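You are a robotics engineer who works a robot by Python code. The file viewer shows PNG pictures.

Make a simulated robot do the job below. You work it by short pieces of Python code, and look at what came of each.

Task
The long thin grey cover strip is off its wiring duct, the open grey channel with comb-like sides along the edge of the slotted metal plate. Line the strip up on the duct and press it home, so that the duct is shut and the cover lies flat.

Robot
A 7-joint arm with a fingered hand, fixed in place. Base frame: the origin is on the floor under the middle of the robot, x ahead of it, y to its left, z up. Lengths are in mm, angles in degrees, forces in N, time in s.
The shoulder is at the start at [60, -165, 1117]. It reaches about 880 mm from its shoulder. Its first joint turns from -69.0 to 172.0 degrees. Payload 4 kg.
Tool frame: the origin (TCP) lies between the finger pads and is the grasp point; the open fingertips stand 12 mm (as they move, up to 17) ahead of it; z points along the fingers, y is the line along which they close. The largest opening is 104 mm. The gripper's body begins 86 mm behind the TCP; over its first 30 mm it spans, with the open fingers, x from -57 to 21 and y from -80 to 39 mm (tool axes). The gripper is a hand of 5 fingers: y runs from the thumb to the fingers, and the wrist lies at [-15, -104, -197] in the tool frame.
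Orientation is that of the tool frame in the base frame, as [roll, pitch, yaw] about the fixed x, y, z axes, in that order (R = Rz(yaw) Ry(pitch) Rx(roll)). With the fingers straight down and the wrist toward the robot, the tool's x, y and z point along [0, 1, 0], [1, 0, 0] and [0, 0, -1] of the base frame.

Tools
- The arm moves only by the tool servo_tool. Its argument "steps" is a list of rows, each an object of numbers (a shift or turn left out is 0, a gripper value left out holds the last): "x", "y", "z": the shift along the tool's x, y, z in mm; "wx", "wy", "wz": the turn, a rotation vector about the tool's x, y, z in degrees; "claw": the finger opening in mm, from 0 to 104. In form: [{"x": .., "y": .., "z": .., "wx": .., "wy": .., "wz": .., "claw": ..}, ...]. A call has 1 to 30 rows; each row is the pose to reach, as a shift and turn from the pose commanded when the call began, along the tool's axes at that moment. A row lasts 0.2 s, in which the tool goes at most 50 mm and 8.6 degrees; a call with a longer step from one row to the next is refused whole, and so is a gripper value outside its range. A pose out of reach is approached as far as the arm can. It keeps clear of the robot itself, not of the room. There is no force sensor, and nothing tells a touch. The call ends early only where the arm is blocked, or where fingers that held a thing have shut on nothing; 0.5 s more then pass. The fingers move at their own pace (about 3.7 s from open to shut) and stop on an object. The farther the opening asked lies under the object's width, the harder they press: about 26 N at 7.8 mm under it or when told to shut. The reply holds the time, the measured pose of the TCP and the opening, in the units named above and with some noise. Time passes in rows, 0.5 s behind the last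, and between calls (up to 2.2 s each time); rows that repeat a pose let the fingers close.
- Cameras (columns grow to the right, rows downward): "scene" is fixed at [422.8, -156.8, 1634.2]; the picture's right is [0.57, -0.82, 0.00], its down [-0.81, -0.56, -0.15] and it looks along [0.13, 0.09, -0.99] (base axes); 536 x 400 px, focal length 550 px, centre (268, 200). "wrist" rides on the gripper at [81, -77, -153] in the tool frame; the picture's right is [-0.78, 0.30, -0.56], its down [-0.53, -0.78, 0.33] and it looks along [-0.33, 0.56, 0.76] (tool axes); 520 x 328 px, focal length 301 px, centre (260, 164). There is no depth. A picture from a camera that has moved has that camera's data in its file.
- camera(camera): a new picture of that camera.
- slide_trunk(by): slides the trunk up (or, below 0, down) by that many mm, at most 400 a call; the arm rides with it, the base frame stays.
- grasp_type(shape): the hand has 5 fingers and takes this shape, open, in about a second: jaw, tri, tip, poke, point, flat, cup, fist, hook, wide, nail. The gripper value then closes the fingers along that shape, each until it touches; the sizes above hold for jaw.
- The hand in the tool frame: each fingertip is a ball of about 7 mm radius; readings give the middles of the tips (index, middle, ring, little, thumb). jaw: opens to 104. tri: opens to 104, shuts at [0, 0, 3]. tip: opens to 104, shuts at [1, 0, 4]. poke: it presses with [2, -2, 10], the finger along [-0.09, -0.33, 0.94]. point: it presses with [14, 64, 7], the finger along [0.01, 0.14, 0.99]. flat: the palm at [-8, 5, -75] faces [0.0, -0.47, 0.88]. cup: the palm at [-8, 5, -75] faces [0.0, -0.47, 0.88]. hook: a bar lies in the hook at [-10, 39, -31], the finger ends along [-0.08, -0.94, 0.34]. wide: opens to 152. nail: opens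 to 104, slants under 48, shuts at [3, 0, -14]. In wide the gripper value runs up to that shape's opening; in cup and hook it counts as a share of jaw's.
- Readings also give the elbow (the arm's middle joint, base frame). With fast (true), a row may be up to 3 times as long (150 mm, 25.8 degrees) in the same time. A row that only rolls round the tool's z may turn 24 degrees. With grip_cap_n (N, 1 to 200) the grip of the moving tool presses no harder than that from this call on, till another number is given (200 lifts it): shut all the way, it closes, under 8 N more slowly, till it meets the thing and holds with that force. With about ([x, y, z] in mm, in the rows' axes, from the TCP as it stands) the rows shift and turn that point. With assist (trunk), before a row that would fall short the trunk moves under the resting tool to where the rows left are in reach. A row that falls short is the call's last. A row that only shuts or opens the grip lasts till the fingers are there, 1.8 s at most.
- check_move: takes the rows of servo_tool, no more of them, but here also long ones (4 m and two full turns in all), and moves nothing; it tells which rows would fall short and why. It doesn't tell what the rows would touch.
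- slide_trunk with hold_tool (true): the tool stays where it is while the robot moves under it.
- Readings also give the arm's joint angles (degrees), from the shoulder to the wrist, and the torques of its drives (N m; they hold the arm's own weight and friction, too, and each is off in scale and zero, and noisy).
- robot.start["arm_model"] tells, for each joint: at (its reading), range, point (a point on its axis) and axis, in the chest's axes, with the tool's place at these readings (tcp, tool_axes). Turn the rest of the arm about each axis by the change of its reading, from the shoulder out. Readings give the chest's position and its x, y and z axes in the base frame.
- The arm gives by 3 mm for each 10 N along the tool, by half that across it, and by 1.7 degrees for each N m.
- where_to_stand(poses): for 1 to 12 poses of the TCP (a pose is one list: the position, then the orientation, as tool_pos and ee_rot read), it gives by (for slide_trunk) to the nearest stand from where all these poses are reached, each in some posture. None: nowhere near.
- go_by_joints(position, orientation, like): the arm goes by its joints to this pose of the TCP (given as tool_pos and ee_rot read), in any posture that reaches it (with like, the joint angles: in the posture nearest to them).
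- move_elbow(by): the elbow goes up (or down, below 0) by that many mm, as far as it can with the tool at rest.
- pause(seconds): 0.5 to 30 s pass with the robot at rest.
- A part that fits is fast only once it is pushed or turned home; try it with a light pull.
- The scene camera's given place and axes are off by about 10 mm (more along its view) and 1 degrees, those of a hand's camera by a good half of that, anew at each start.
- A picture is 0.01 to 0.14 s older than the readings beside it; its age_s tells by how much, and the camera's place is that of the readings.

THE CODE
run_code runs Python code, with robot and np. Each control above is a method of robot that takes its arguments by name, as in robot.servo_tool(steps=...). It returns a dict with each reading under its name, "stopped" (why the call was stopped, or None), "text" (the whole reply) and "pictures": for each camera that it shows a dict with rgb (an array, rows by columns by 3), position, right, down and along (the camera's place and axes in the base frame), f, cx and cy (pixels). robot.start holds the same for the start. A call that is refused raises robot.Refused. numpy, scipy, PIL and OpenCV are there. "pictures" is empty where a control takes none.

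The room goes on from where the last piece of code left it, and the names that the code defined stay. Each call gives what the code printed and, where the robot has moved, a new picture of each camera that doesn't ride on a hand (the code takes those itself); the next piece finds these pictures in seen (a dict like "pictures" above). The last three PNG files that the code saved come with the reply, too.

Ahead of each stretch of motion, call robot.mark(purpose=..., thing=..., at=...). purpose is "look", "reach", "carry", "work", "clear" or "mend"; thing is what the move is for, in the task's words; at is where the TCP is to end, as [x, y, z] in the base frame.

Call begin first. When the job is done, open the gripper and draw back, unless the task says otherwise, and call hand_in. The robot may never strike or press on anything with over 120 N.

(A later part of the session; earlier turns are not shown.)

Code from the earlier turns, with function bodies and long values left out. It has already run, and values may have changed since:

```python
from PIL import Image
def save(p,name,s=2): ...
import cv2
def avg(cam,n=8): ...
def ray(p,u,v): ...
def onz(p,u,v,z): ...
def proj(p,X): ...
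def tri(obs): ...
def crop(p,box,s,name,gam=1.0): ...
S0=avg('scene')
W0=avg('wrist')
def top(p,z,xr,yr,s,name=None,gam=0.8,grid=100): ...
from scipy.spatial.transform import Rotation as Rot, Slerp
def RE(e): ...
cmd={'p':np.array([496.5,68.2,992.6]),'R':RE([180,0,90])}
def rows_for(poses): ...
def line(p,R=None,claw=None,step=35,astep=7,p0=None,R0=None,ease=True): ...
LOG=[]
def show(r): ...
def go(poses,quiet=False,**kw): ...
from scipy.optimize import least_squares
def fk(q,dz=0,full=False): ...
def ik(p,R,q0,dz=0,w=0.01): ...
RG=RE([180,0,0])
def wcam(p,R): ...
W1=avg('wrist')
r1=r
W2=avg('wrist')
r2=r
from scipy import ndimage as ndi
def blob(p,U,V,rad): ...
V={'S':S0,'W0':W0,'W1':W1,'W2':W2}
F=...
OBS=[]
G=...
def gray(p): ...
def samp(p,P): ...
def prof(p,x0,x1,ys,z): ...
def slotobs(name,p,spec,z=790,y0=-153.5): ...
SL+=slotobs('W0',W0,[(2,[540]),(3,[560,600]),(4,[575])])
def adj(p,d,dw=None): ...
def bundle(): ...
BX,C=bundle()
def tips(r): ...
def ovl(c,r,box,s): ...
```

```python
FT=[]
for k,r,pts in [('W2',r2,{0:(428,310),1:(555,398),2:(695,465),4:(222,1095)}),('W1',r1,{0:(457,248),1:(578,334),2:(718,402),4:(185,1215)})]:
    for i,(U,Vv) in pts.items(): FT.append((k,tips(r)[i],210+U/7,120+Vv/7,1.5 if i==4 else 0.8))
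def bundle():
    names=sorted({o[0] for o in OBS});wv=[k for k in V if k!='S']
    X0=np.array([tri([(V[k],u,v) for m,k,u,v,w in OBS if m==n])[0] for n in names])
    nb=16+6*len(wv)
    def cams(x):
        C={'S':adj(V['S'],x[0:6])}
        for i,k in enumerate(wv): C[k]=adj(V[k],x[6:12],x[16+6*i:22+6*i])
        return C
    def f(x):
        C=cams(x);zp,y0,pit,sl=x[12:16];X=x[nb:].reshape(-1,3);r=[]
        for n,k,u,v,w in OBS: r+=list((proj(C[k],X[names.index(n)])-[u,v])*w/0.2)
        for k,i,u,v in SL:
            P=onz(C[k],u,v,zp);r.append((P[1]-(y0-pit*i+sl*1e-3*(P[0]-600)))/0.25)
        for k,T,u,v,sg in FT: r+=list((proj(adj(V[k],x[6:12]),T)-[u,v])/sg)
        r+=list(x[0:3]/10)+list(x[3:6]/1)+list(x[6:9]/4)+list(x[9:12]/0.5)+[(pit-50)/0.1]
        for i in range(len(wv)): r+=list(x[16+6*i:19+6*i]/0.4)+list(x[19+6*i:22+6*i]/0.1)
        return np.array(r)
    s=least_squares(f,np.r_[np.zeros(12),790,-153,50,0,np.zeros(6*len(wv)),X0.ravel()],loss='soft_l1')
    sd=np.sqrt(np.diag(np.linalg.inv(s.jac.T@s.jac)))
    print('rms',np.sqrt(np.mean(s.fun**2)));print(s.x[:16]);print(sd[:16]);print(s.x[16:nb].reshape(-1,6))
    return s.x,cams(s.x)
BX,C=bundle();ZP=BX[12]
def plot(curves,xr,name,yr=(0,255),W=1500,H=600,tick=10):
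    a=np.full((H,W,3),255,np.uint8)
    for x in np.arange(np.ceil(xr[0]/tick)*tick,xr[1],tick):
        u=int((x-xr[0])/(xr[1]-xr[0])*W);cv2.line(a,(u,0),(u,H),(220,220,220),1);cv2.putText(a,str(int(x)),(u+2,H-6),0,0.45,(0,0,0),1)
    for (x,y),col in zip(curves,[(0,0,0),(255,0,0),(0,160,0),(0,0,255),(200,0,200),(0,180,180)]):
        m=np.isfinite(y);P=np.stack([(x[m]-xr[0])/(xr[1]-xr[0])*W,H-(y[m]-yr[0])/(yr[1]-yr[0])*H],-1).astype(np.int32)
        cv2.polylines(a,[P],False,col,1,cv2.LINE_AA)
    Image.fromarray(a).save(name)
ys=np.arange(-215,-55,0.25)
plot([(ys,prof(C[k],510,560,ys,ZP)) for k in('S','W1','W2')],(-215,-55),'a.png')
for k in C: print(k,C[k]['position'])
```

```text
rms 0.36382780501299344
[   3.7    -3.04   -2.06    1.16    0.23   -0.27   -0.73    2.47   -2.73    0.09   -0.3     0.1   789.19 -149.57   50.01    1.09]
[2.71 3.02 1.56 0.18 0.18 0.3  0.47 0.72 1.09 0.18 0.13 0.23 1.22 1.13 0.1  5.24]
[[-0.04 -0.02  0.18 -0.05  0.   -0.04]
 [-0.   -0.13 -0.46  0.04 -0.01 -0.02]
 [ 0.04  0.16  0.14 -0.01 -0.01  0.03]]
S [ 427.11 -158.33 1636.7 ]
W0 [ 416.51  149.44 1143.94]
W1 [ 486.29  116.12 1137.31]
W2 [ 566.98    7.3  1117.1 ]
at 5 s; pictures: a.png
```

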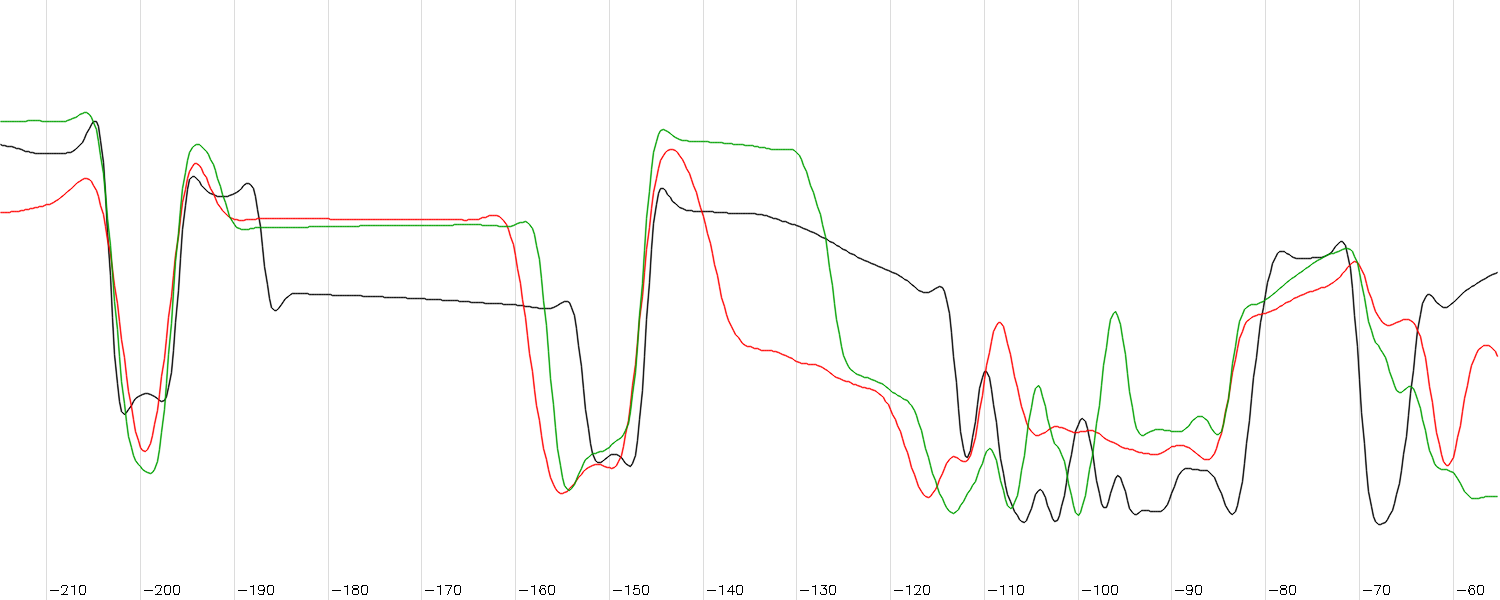

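```python
def ony(p,u,v,y):
    o,d=ray(p,u,v); return o+d*(y-o[1])/d[1]
print('duct far: outer top',ony(C['W0'],230+570/5,20+203/5,-84),onz(C['W0'],230+570/5,20+203/5,ZP+38),'outer base',ony(C['W0'],230+508/5,20+250/5,-83.5),onz(C['W0'],230+508/5,20+250/5,ZP))
print('strip far',onz(C['S'],330+620/7,470/7,ZP+7.5),onz(C['S'],330+742/7,555/7,ZP+7.5))
key={'dnear':[330,-98,827],'dnearb':[330,-84,790],'s150':[150,-170,797],'s220':[220,-170,797]}
for p in [[495,-100,955],[500,-110,950],[502,-120,950],[505,-125,945],[505,-130,950],[510,-140,945],[520,-130,950],[510,-150,950]]:
    c=adj(wcam(p,RG),BX[6:12]);print(p,{k:(3*proj(c,v)).round(0).tolist() for k,v in key.items()})
crop(C['W0'],(315,45,375,105),16,'a.png',0.7)
```

```text
duct far: outer top [997.04 -84.   826.51] [995.79 -83.5  827.19] outer base [997.12 -83.5  790.92] [999.95 -84.64 789.19]
strip far [ 871.08 -153.54  796.69] [ 869.48 -187.77  796.69]
[495, -100, 955] {'dnear': [944.0, 933.0], 'dnearb': [872.0, 966.0], 's150': [1186.0, 915.0], 's220': [1094.0, 860.0]}
[500, -110, 950] {'dnear': [958.0, 967.0], 'dnearb': [884.0, 999.0], 's150': [1200.0, 940.0], 's220': [1108.0, 885.0]}
[502, -120, 950] {'dnear': [957.0, 999.0], 'dnearb': [882.0, 1030.0], 's150': [1202.0, 962.0], 's220': [1108.0, 908.0]}
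[505, -125, 945] {'dnear': [970.0, 1019.0], 'dnearb': [893.0, 1049.0], 's150': [1214.0, 976.0], 's220': [1120.0, 922.0]}
[505, -130, 950] {'dnear': [957.0, 1032.0], 'dnearb': [881.0, 1062.0], 's150': [1205.0, 986.0], 's220': [1111.0, 933.0]}
[510, -140, 945] {'dnear': [972.0, 1071.0], 'dnearb': [894.0, 1099.0], 's150': [1220.0, 1013.0], 's220': [1125.0, 960.0]}
[520, -130, 950] {'dnear': [987.0, 1047.0], 'dnearb': [911.0, 1075.0], 's150': [1224.0, 997.0], 's220': [1132.0, 945.0]}
[510, -150, 950] {'dnear': [957.0, 1102.0], 'dnearb': [879.0, 1128.0], 's150': [1210.0, 1035.0], 's220': [1114.0, 983.0]}
at 5 s; pictures: a.png
```

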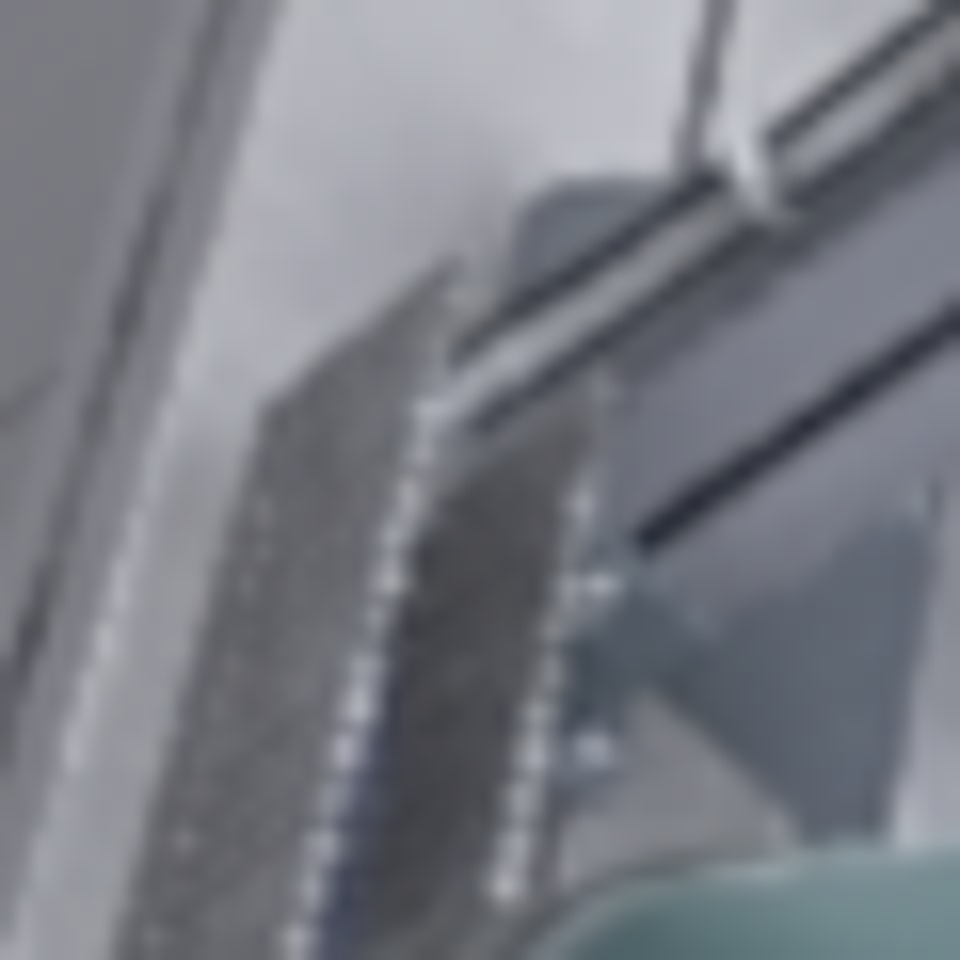

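```python
robot.mark(purpose='reach',thing='cover strip',at=[540,-170,801])
r=robot.grasp_type(shape='tri');show(r)
r=go(line([505,-110,948],RG,claw=52,step=20))
W3=avg('wrist');S3=avg('scene');r3=r
save(W3,'w.png',3);crop(W3,(270,250,430,328),9,'a.png',0.7)
```

```text
stopped None
clock 5.9
tool_pos [485.6, -74.2, 966.0]
ee_rot [-179.8, 0.0, -0.2]
opening 96.1
fingertips [[9.0, 58.8, 3.0], [-9.2, 59.7, 3.7], [-25.0, -8.1, -50.1], [-37.1, -9.7, -55.6], [0.0, -60.1, 1.9]]
joint angles [120.2, 16.6, -119.0, 100.0, -74.6, 103.1, -18.3]
joint torques [16.27, 1.75, 5.77, -1.95, -0.23, 0.71, -0.21]
elbow [351.6, -244.2, 1276.5]
chest position [3.9, -1.4, 1117.7]
cmd [ 505. -110.  948.]
stopped None
clock 7.0
tool_pos [504.3, -108.7, 948.1]
ee_rot [-179.8, 0.1, -0.2]
opening 56.7
fingertips [[9.6, 34.8, 3.3], [-9.0, 33.6, 4.1], [-25.0, -7.1, -55.2], [-36.6, -8.1, -60.8], [0.2, -37.4, 2.8]]
joint angles [118.6, 20.6, -121.7, 99.5, -79.2, 101.3, -22.0]
joint torques [17.23, 0.85, 6.25, -1.93, -0.23, 0.71, -0.15]
elbow [347.8, -265.6, 1261.5]
chest position [4.1, -1.8, 1117.7]
at 7 s; pictures: scene, w.png, a.png
```

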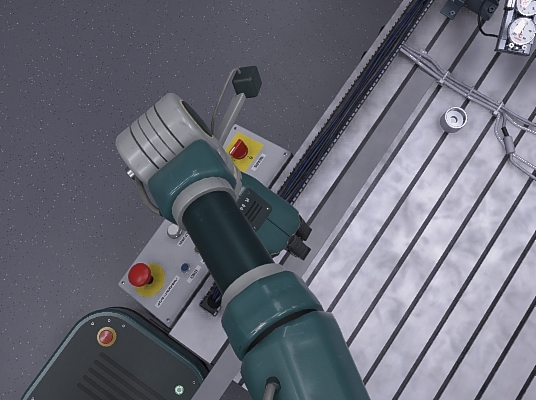

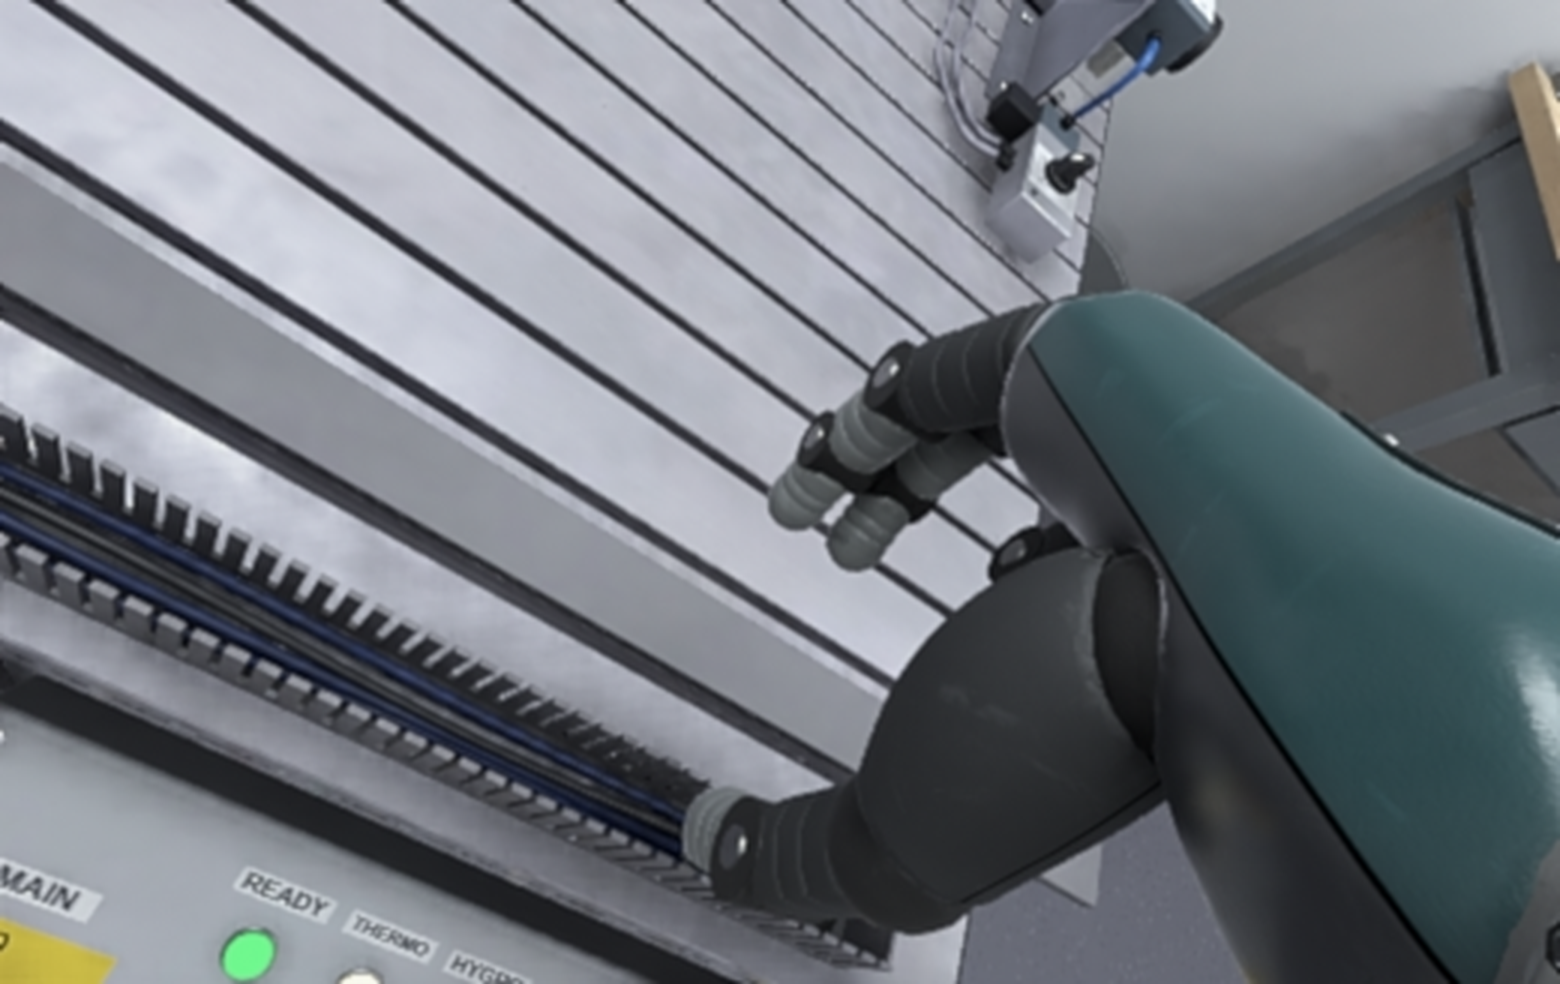

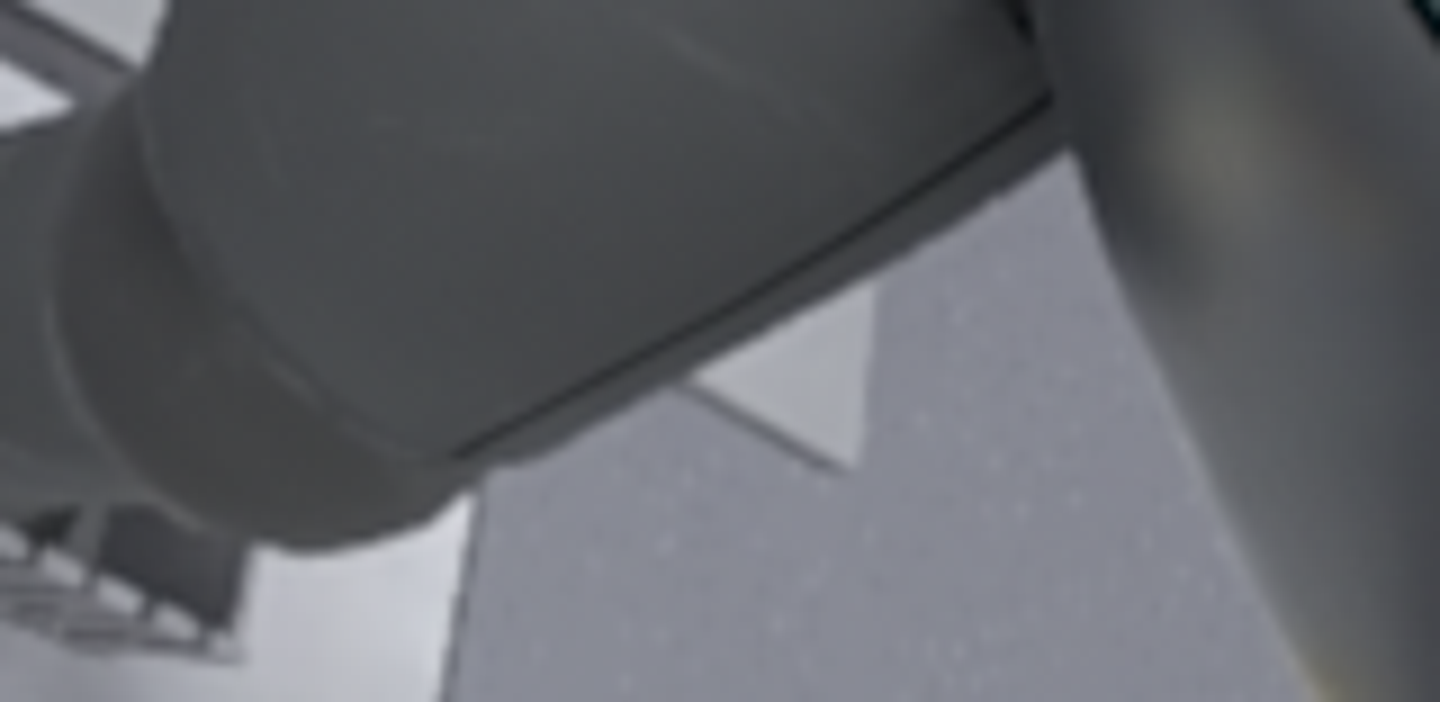

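```python
V['W3']=W3
u,v=blob(W3,248,953,10);OBS.append(('ready','W3',u,v,0.7))
c=adj(W3,BX[6:12])
SL+=slotobs('W3',c,[(k,range(470,720,40)) for k in range(1,7)]+[(1,[390,430])],z=ZP,y0=-149.6)
BX,C=bundle();ZP=BX[12]
c=C['W3']
print('strip near',onz(c,270+858/9,250+471/9,ZP+7.5),onz(c,270+877/9,250+288/9,ZP+7.5))
print('duct near',onz(c,270+244/9,250+660/9,ZP+37.7),ony(c,270+244/9,250+660/9,-83.5))
print('plate end',onz(c,270+470/9,250+510/9,ZP),onz(c,270+443/9,250+690/9,ZP))
def SC(p): return adj(p,BX[0:6])
def WC(p): return adj(p,BX[6:12])
top(SC(S3),ZP+37.7,(280,440),(-200,-50),7,'a.png',grid=20)
top(c,ZP+37.7,(330,680),(-140,-60),4.5,'b.png',grid=20)
plot([(ys,prof(C[k],520,570,ys,ZP)) for k in('S','W1','W2','W3')],(-215,-55),'c.png')
```

```text
rms 0.36759338849727974
[   4.5    -2.5    -2.68    1.18    0.19   -0.18   -0.79    2.45   -2.66    0.08   -0.27    0.16  788.94 -150.05   50.03   -0.28]
[2.47 2.95 1.59 0.18 0.16 0.28 0.43 0.69 1.08 0.17 0.12 0.22 1.14 1.1  0.1  4.93]
[[-0.06 -0.04  0.2  -0.06  0.01 -0.04]
 [ 0.   -0.24 -0.36  0.05  0.   -0.03]
 [ 0.   -0.09  0.29  0.02 -0.01  0.02]
 [ 0.04  0.61 -0.16 -0.05  0.    0.  ]]
strip near [ 230.21 -153.5   796.44] [ 230.02 -182.02  796.44]
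duct near [364.08 -84.05 826.64] [366.34 -83.5  829.41]
plate end [ 299.42 -122.71  788.94] [298.65 -99.22 788.94]
at 7 s; pictures: a.png, b.png, c.png
```

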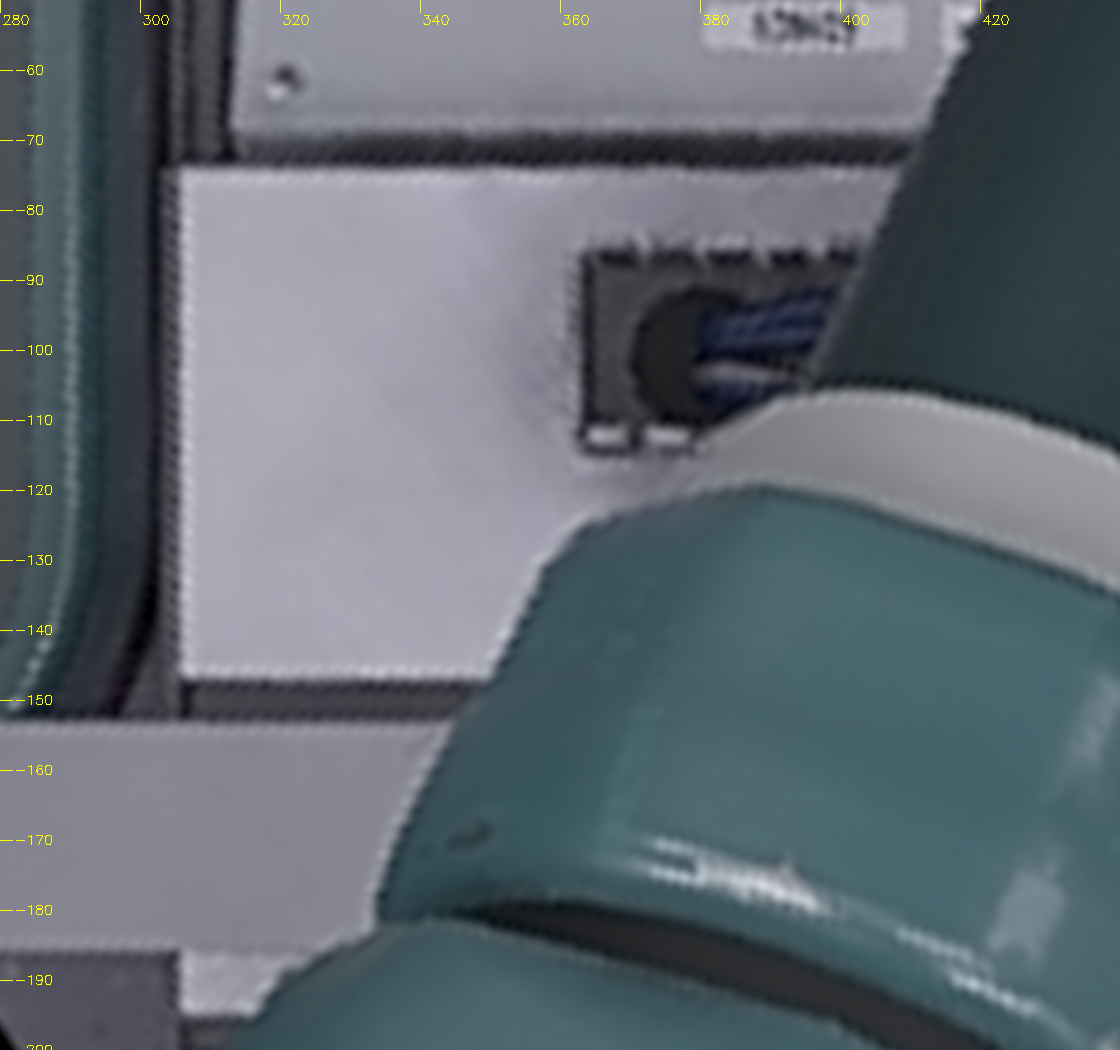

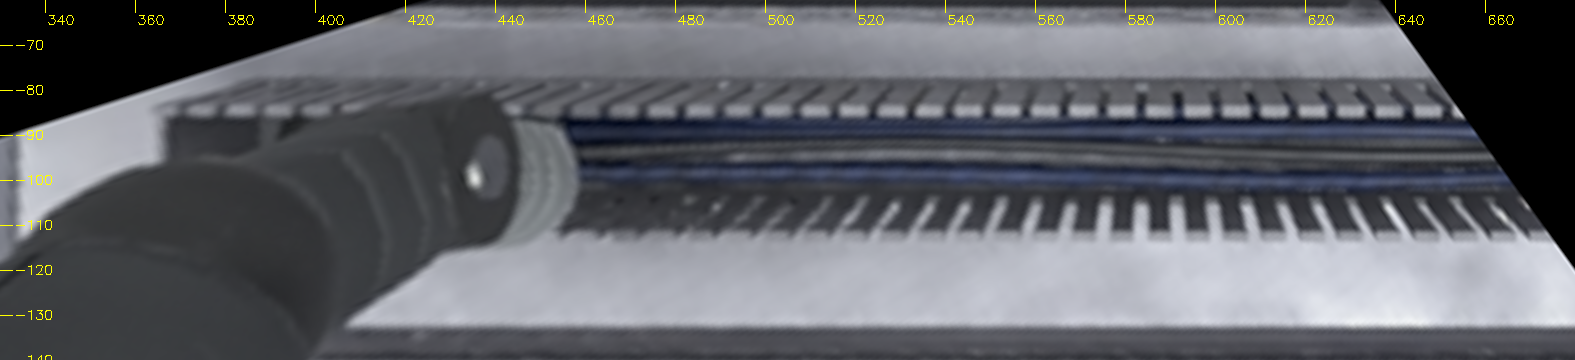

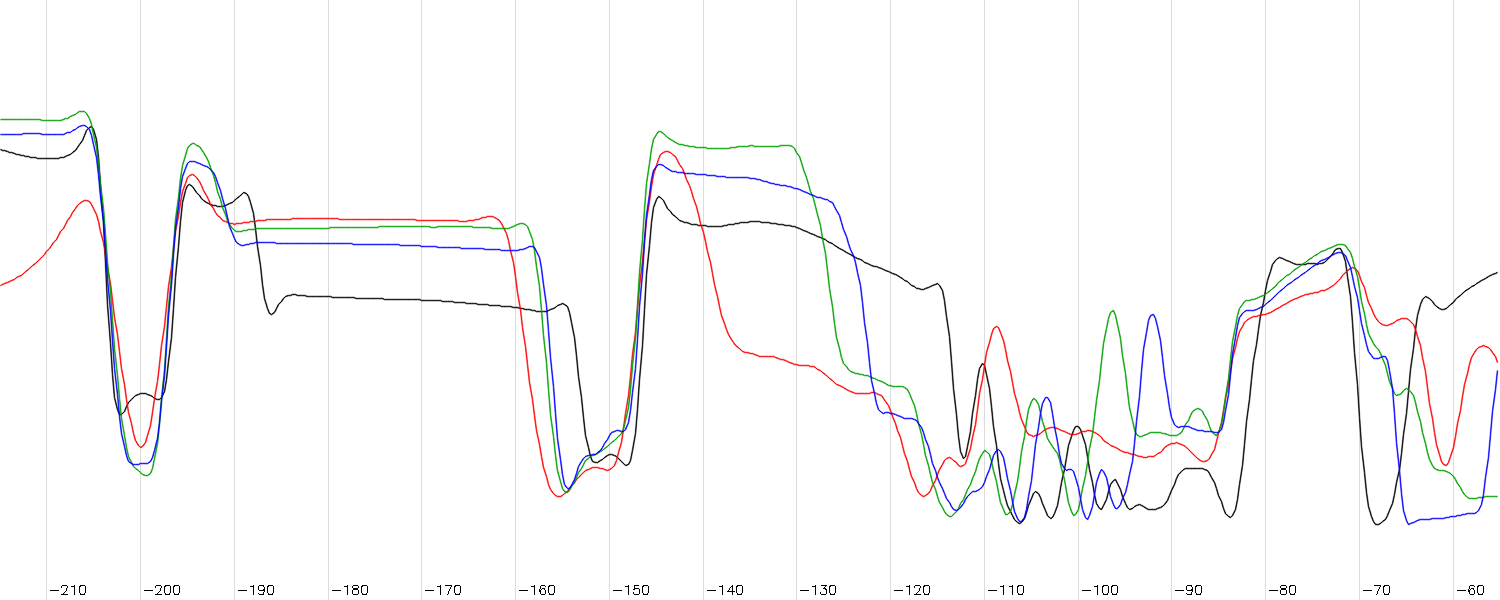

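```python
OFF=np.mean([np.array(r['tool_pos'])-p for p,R,r in LOG[1:]],0);print(OFF)
def bez(ctrl,n,R=None,claw=None):
    P=[cmd['p']]+[np.asarray(c,float) for c in ctrl];R=cmd['R'] if R is None else R
    def ev(t):
        Q=list(P)
        while len(Q)>1: Q=[a*(1-t)+b*t for a,b in zip(Q[:-1],Q[1:])]
        return Q[0]
    T=np.linspace(0,1,200);X=np.array([ev(t) for t in T]);L=np.r_[0,np.cumsum(np.linalg.norm(np.diff(X,axis=0),axis=1))]
    s=np.arange(1,n+1)/n;s=np.clip(0.4*s+0.6*(3*s**2-2*s**3),0,1)
    sl=Slerp([0,1],Rot.concatenate([cmd['R'],R]))
    return [(ev(np.interp(a*L[-1],L,T)),sl(a),claw) for a in s]
t=robot.check_move(steps=rows_for([([550,-170,860],RG,None),([550,-170,800],RG,None),([550,-170,870],RG,None),([600,-99,870],RG,None),([686,-99,865],RG,None),([686,-99,825],RG,None)]))['text'];print(t)
g=np.array([550,-170.3,0])-[OFF[0],OFF[1],0]
r=go(bez([g+[0,0,915],g+[0,0,880],g+[0,0,813]],8,claw=46))
W4=avg('wrist');S4=avg('scene');r4=r
save(W4,'w.png',3)
```

```text
[-0.7   1.15  0.1 ]
every row is in reach
fingertips at the last pose, as now bent (base frame): [[694.0, -132.0, 821.0], [676.0, -132.0, 821.0], [660.0, -91.0, 880.0], [648.0, -90.0, 886.0], [685.0, -60.0, 822.0]]
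cmd [ 550.7 -171.5  813. ]
stopped None
clock 9.2
tool_pos [548.2, -169.0, 814.2]
ee_rot [-179.8, 0.0, -0.2]
opening 46.9
fingertips [[8.7, 29.6, 3.3], [-9.1, 30.0, 4.0], [-25.0, -7.1, -55.2], [-36.4, -7.8, -62.2], [-0.3, -31.6, 3.2]]
joint angles [103.1, 24.0, -127.6, 90.8, -94.5, 91.1, -25.9]
joint torques [18.5, 1.24, 5.88, -0.73, -0.39, 0.68, -0.17]
elbow [369.7, -286.9, 1175.2]
chest position [3.8, -1.9, 1116.1]
at 9 s; pictures: scene, w.png
```

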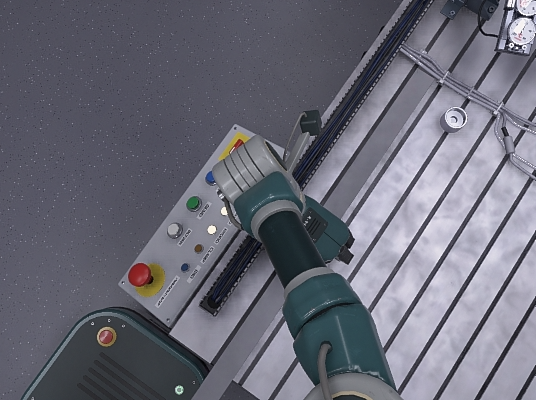

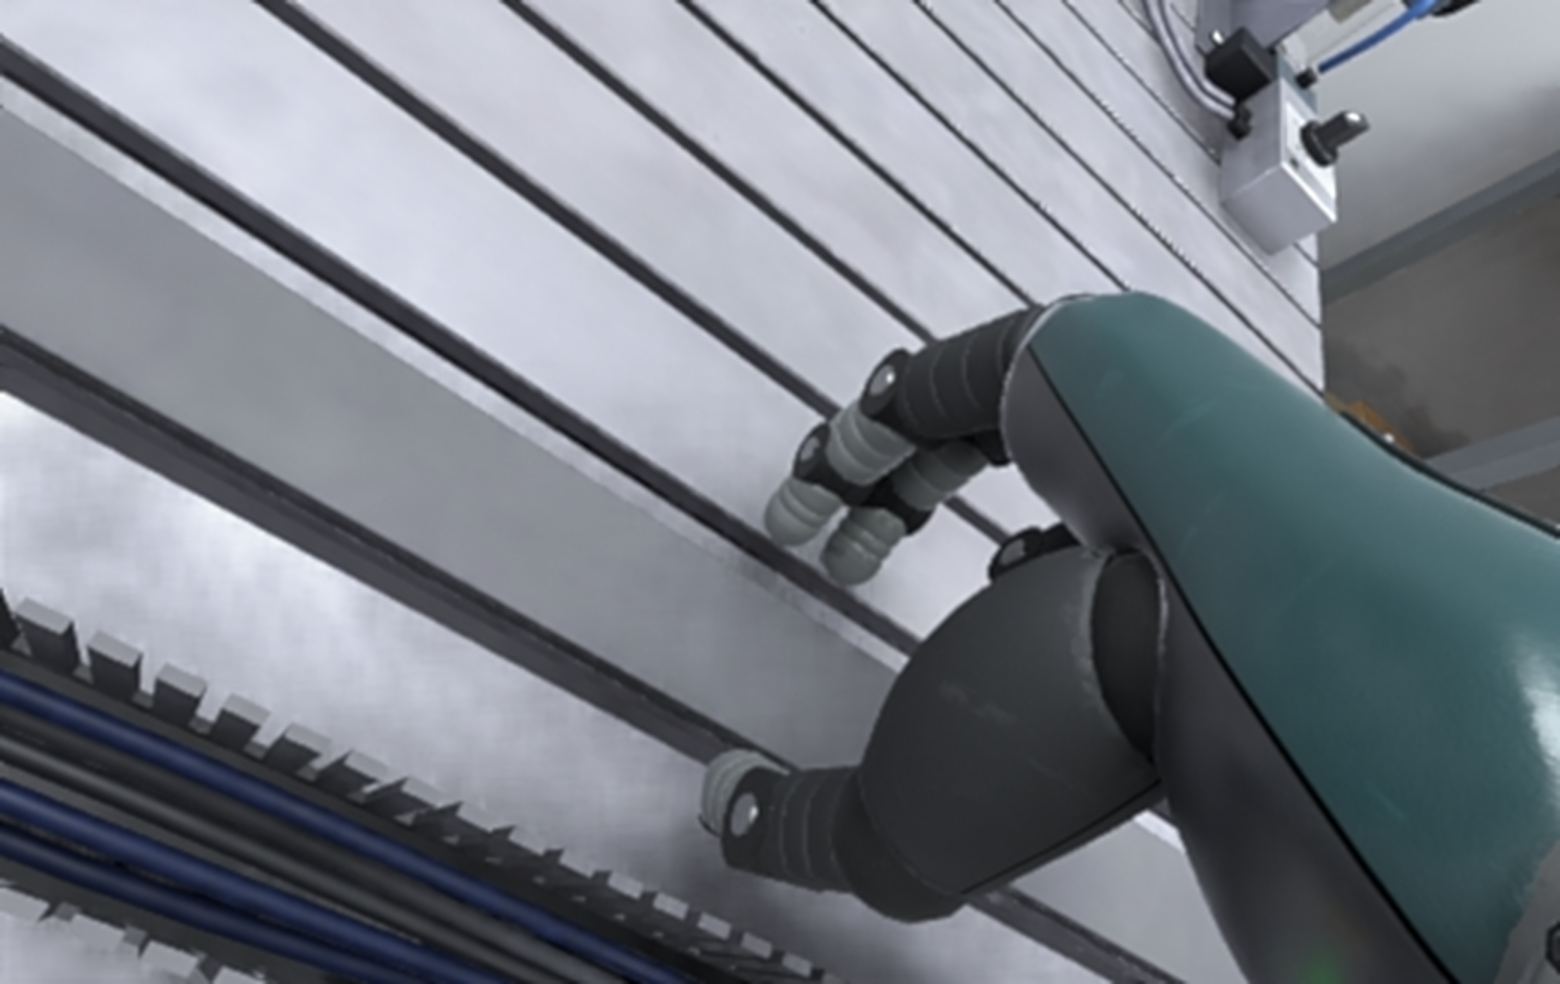

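```python
V['W4']=W4
c=WC(W4)
SL+=slotobs('W4',c,[(1,[560,590,620,650,680]),(2,[530,560,600,640]),(3,[480,520,560,600]),(4,[440,480,520,560]),(5,[420,470,520])],z=ZP,y0=-150)
for i,(U,Vv) in {0:(792,518),1:(848,558)}.items(): FT.append(('W4',tips(r4)[i],U/3,Vv/3,0.8))
BX,C=bundle();ZP=BX[12]
plot([(ys,prof(C[k],590,640,ys,ZP)) for k in('S','W2','W3','W4')],(-215,-55),'c.png')
for k,r in (('W1',r1),('W2',r2),('W3',r3),('W4',r4)):
    print(k,C[k]['position'],RE(r['ee_rot']).inv().apply(V[k]['position']-r['tool_pos']))
top(SC(S4),ZP+7.5,(210,1000),(-230,-50),2,'a.png')
top(C['W4'],ZP+7.5,(300,720),(-230,-50),3.5,'b.png',grid=20)
```

```text
rms 0.423863500411054
[   4.47   -2.43   -2.57    1.17    0.19   -0.17   -0.55    2.51   -2.57    0.05   -0.28    0.18  789.15 -150.1    50.01   -0.45]
[2.38 2.89 1.49 0.18 0.16 0.26 0.41 0.63 1.06 0.15 0.11 0.2  1.   0.9  0.09 4.47]
[[-0.07 -0.02  0.22 -0.06  0.01 -0.04]
 [ 0.01 -0.2  -0.38  0.04  0.   -0.02]
 [ 0.01 -0.13  0.3   0.01  0.    0.04]
 [ 0.05  0.58 -0.14 -0.06  0.01  0.01]
 [-0.   -0.01 -0.03  0.03 -0.03 -0.03]]
W1 [ 486.24  115.82 1137.35] [  81.77  -76.78 -151.59]
W2 [ 566.74    6.91 1117.22] [  80.77  -77.75 -150.73]
W3 [ 586.4   -29.49 1099.89] [  81.57  -75.91 -150.98]
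W4 [630.35 -90.17 965.69] [  81.94  -76.11 -150.44]
at 9 s; pictures: c.png, a.png, b.png
```

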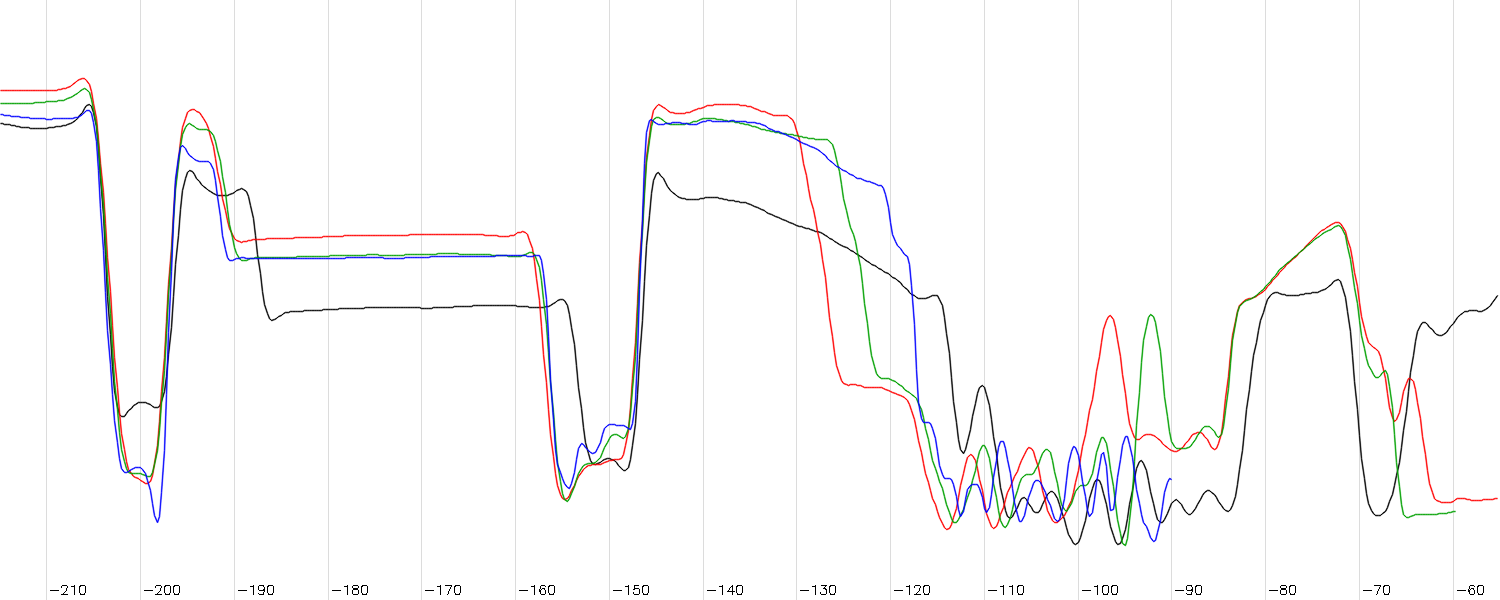

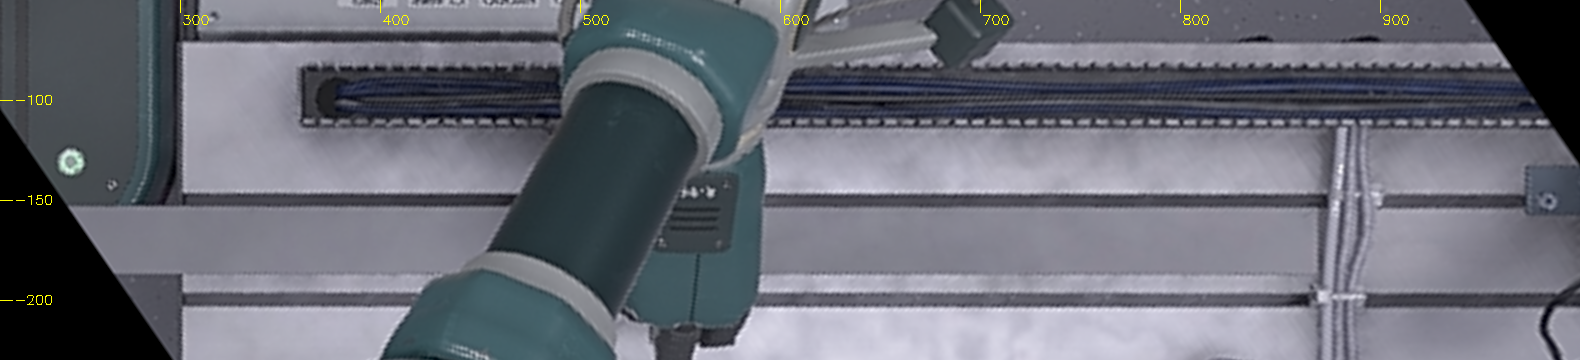

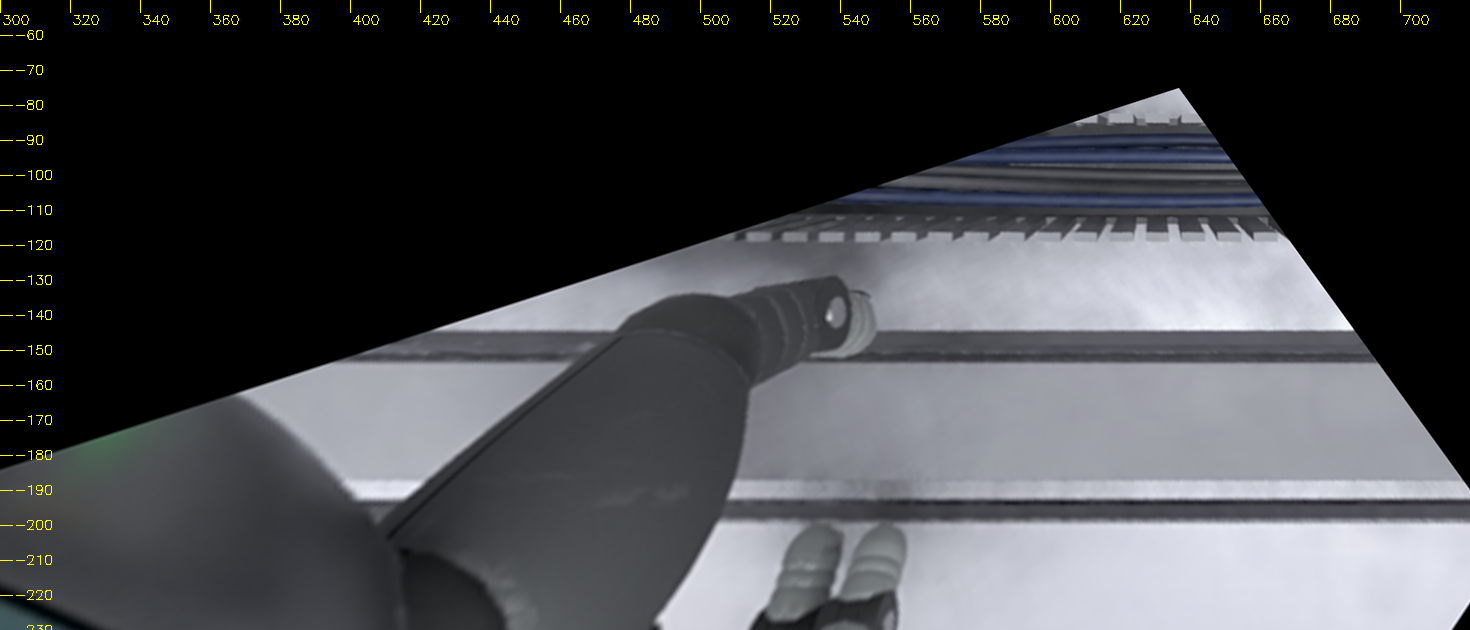

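```python
robot.mark(purpose='reach',thing='cover strip',at=[550,-170.3,800])
g=np.array([551.3,-172.0,799.5])
r=go([(g+[0,0,7],RG,44),(g+[0,0,2],RG,42),(g,RG,42),(g,RG,24),(g,RG,24)],grip_cap_n=18)
W5=avg('wrist');S5=avg('scene');r5=r
save(W5,'w.png',3);print(W5['position'])
top(SC(S5),ZP+7.5,(210,1000),(-230,-50),2,'a.png')
top(WC(W5),ZP+7.5,(300,720),(-230,-50),3.5,'b.png',grid=20)
```

```text
cmd [ 551.3 -172.   799.5]
stopped None
clock 11.3
tool_pos [549.8, -170.2, 802.0]
ee_rot [-179.8, -0.1, -0.2]
opening 28.9
fingertips [[9.2, 21.1, 3.8], [-9.2, 21.2, 3.3], [-25.0, -6.1, -59.5], [-36.7, -7.2, -66.2], [-0.2, -22.6, 3.1]]
joint angles [101.7, 23.7, -128.0, 89.7, -95.4, 90.1, -25.8]
joint torques [15.97, 0.33, 4.97, -1.0, -0.19, 0.22, -0.23]
elbow [376.9, -287.1, 1170.4]
chest position [2.4, -2.4, 1117.5]
[631.2 -95.3 954.1]
at 11 s; pictures: scene, w.png, a.png, b.png
```

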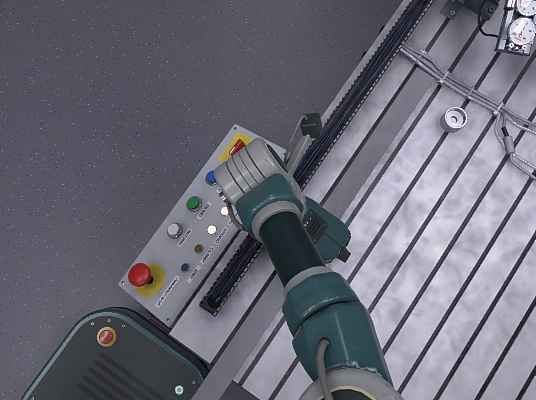

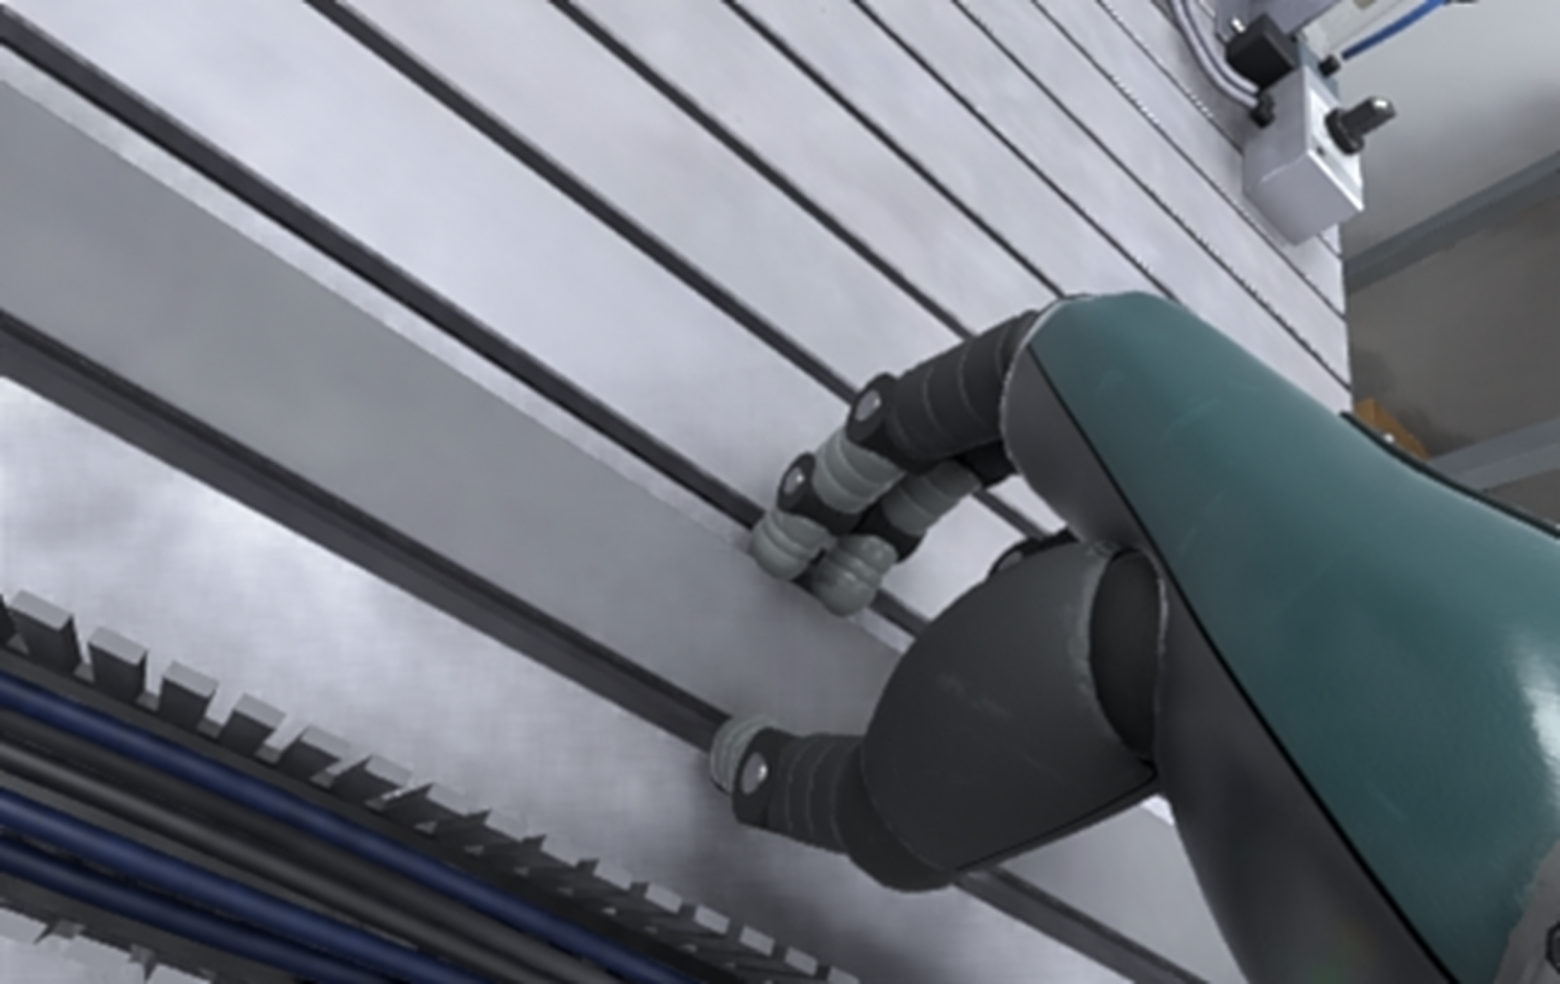

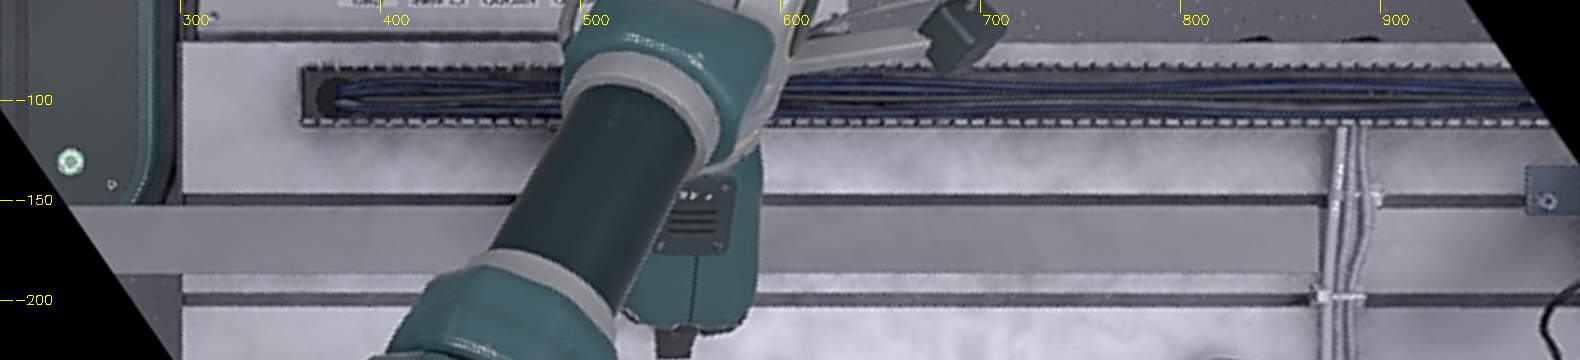

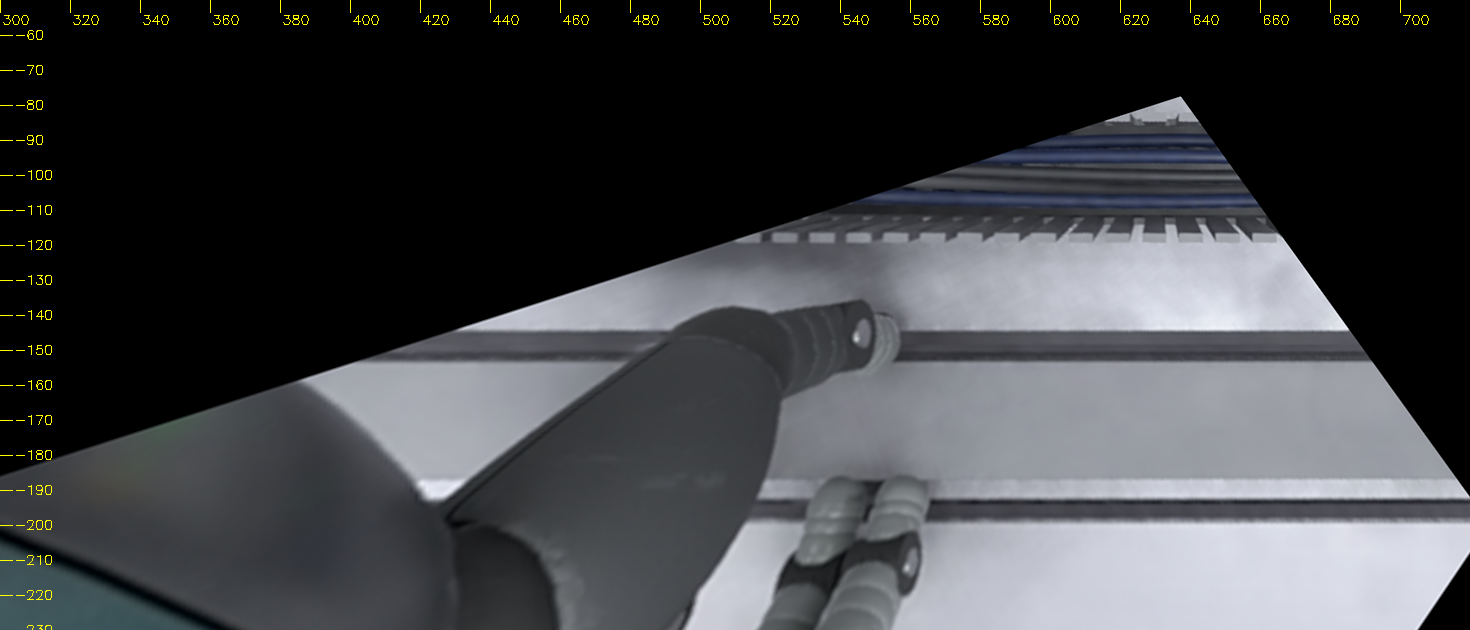

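```python
c=WC(W5);a=ovl(c,r5,(200,140,340,290),8)
for y in (-153.3,-187.2):
    P=(proj(c,np.array([[500,y,ZP+7.5],[600,y,ZP+7.5]]))-[200,140])*8
    cv2.line(a,tuple(P[0].astype(int).tolist()),tuple(P[1].astype(int).tolist()),(0,255,0),1)
Image.fromarray(a).save('a.png');print(tips(r5))
```

```text
472 345 85 | 645 453 82 | 1349 697 115 | 1567 784 116 | 401 890 95 | 
[[ 558.93 -191.32  798.14]
 [ 540.53 -191.36  798.61]
 [ 524.72 -164.22  861.48]
 [ 513.01 -163.1   868.16]
 [ 549.68 -147.59  798.98]]
at 11 s; pictures: a.png
```

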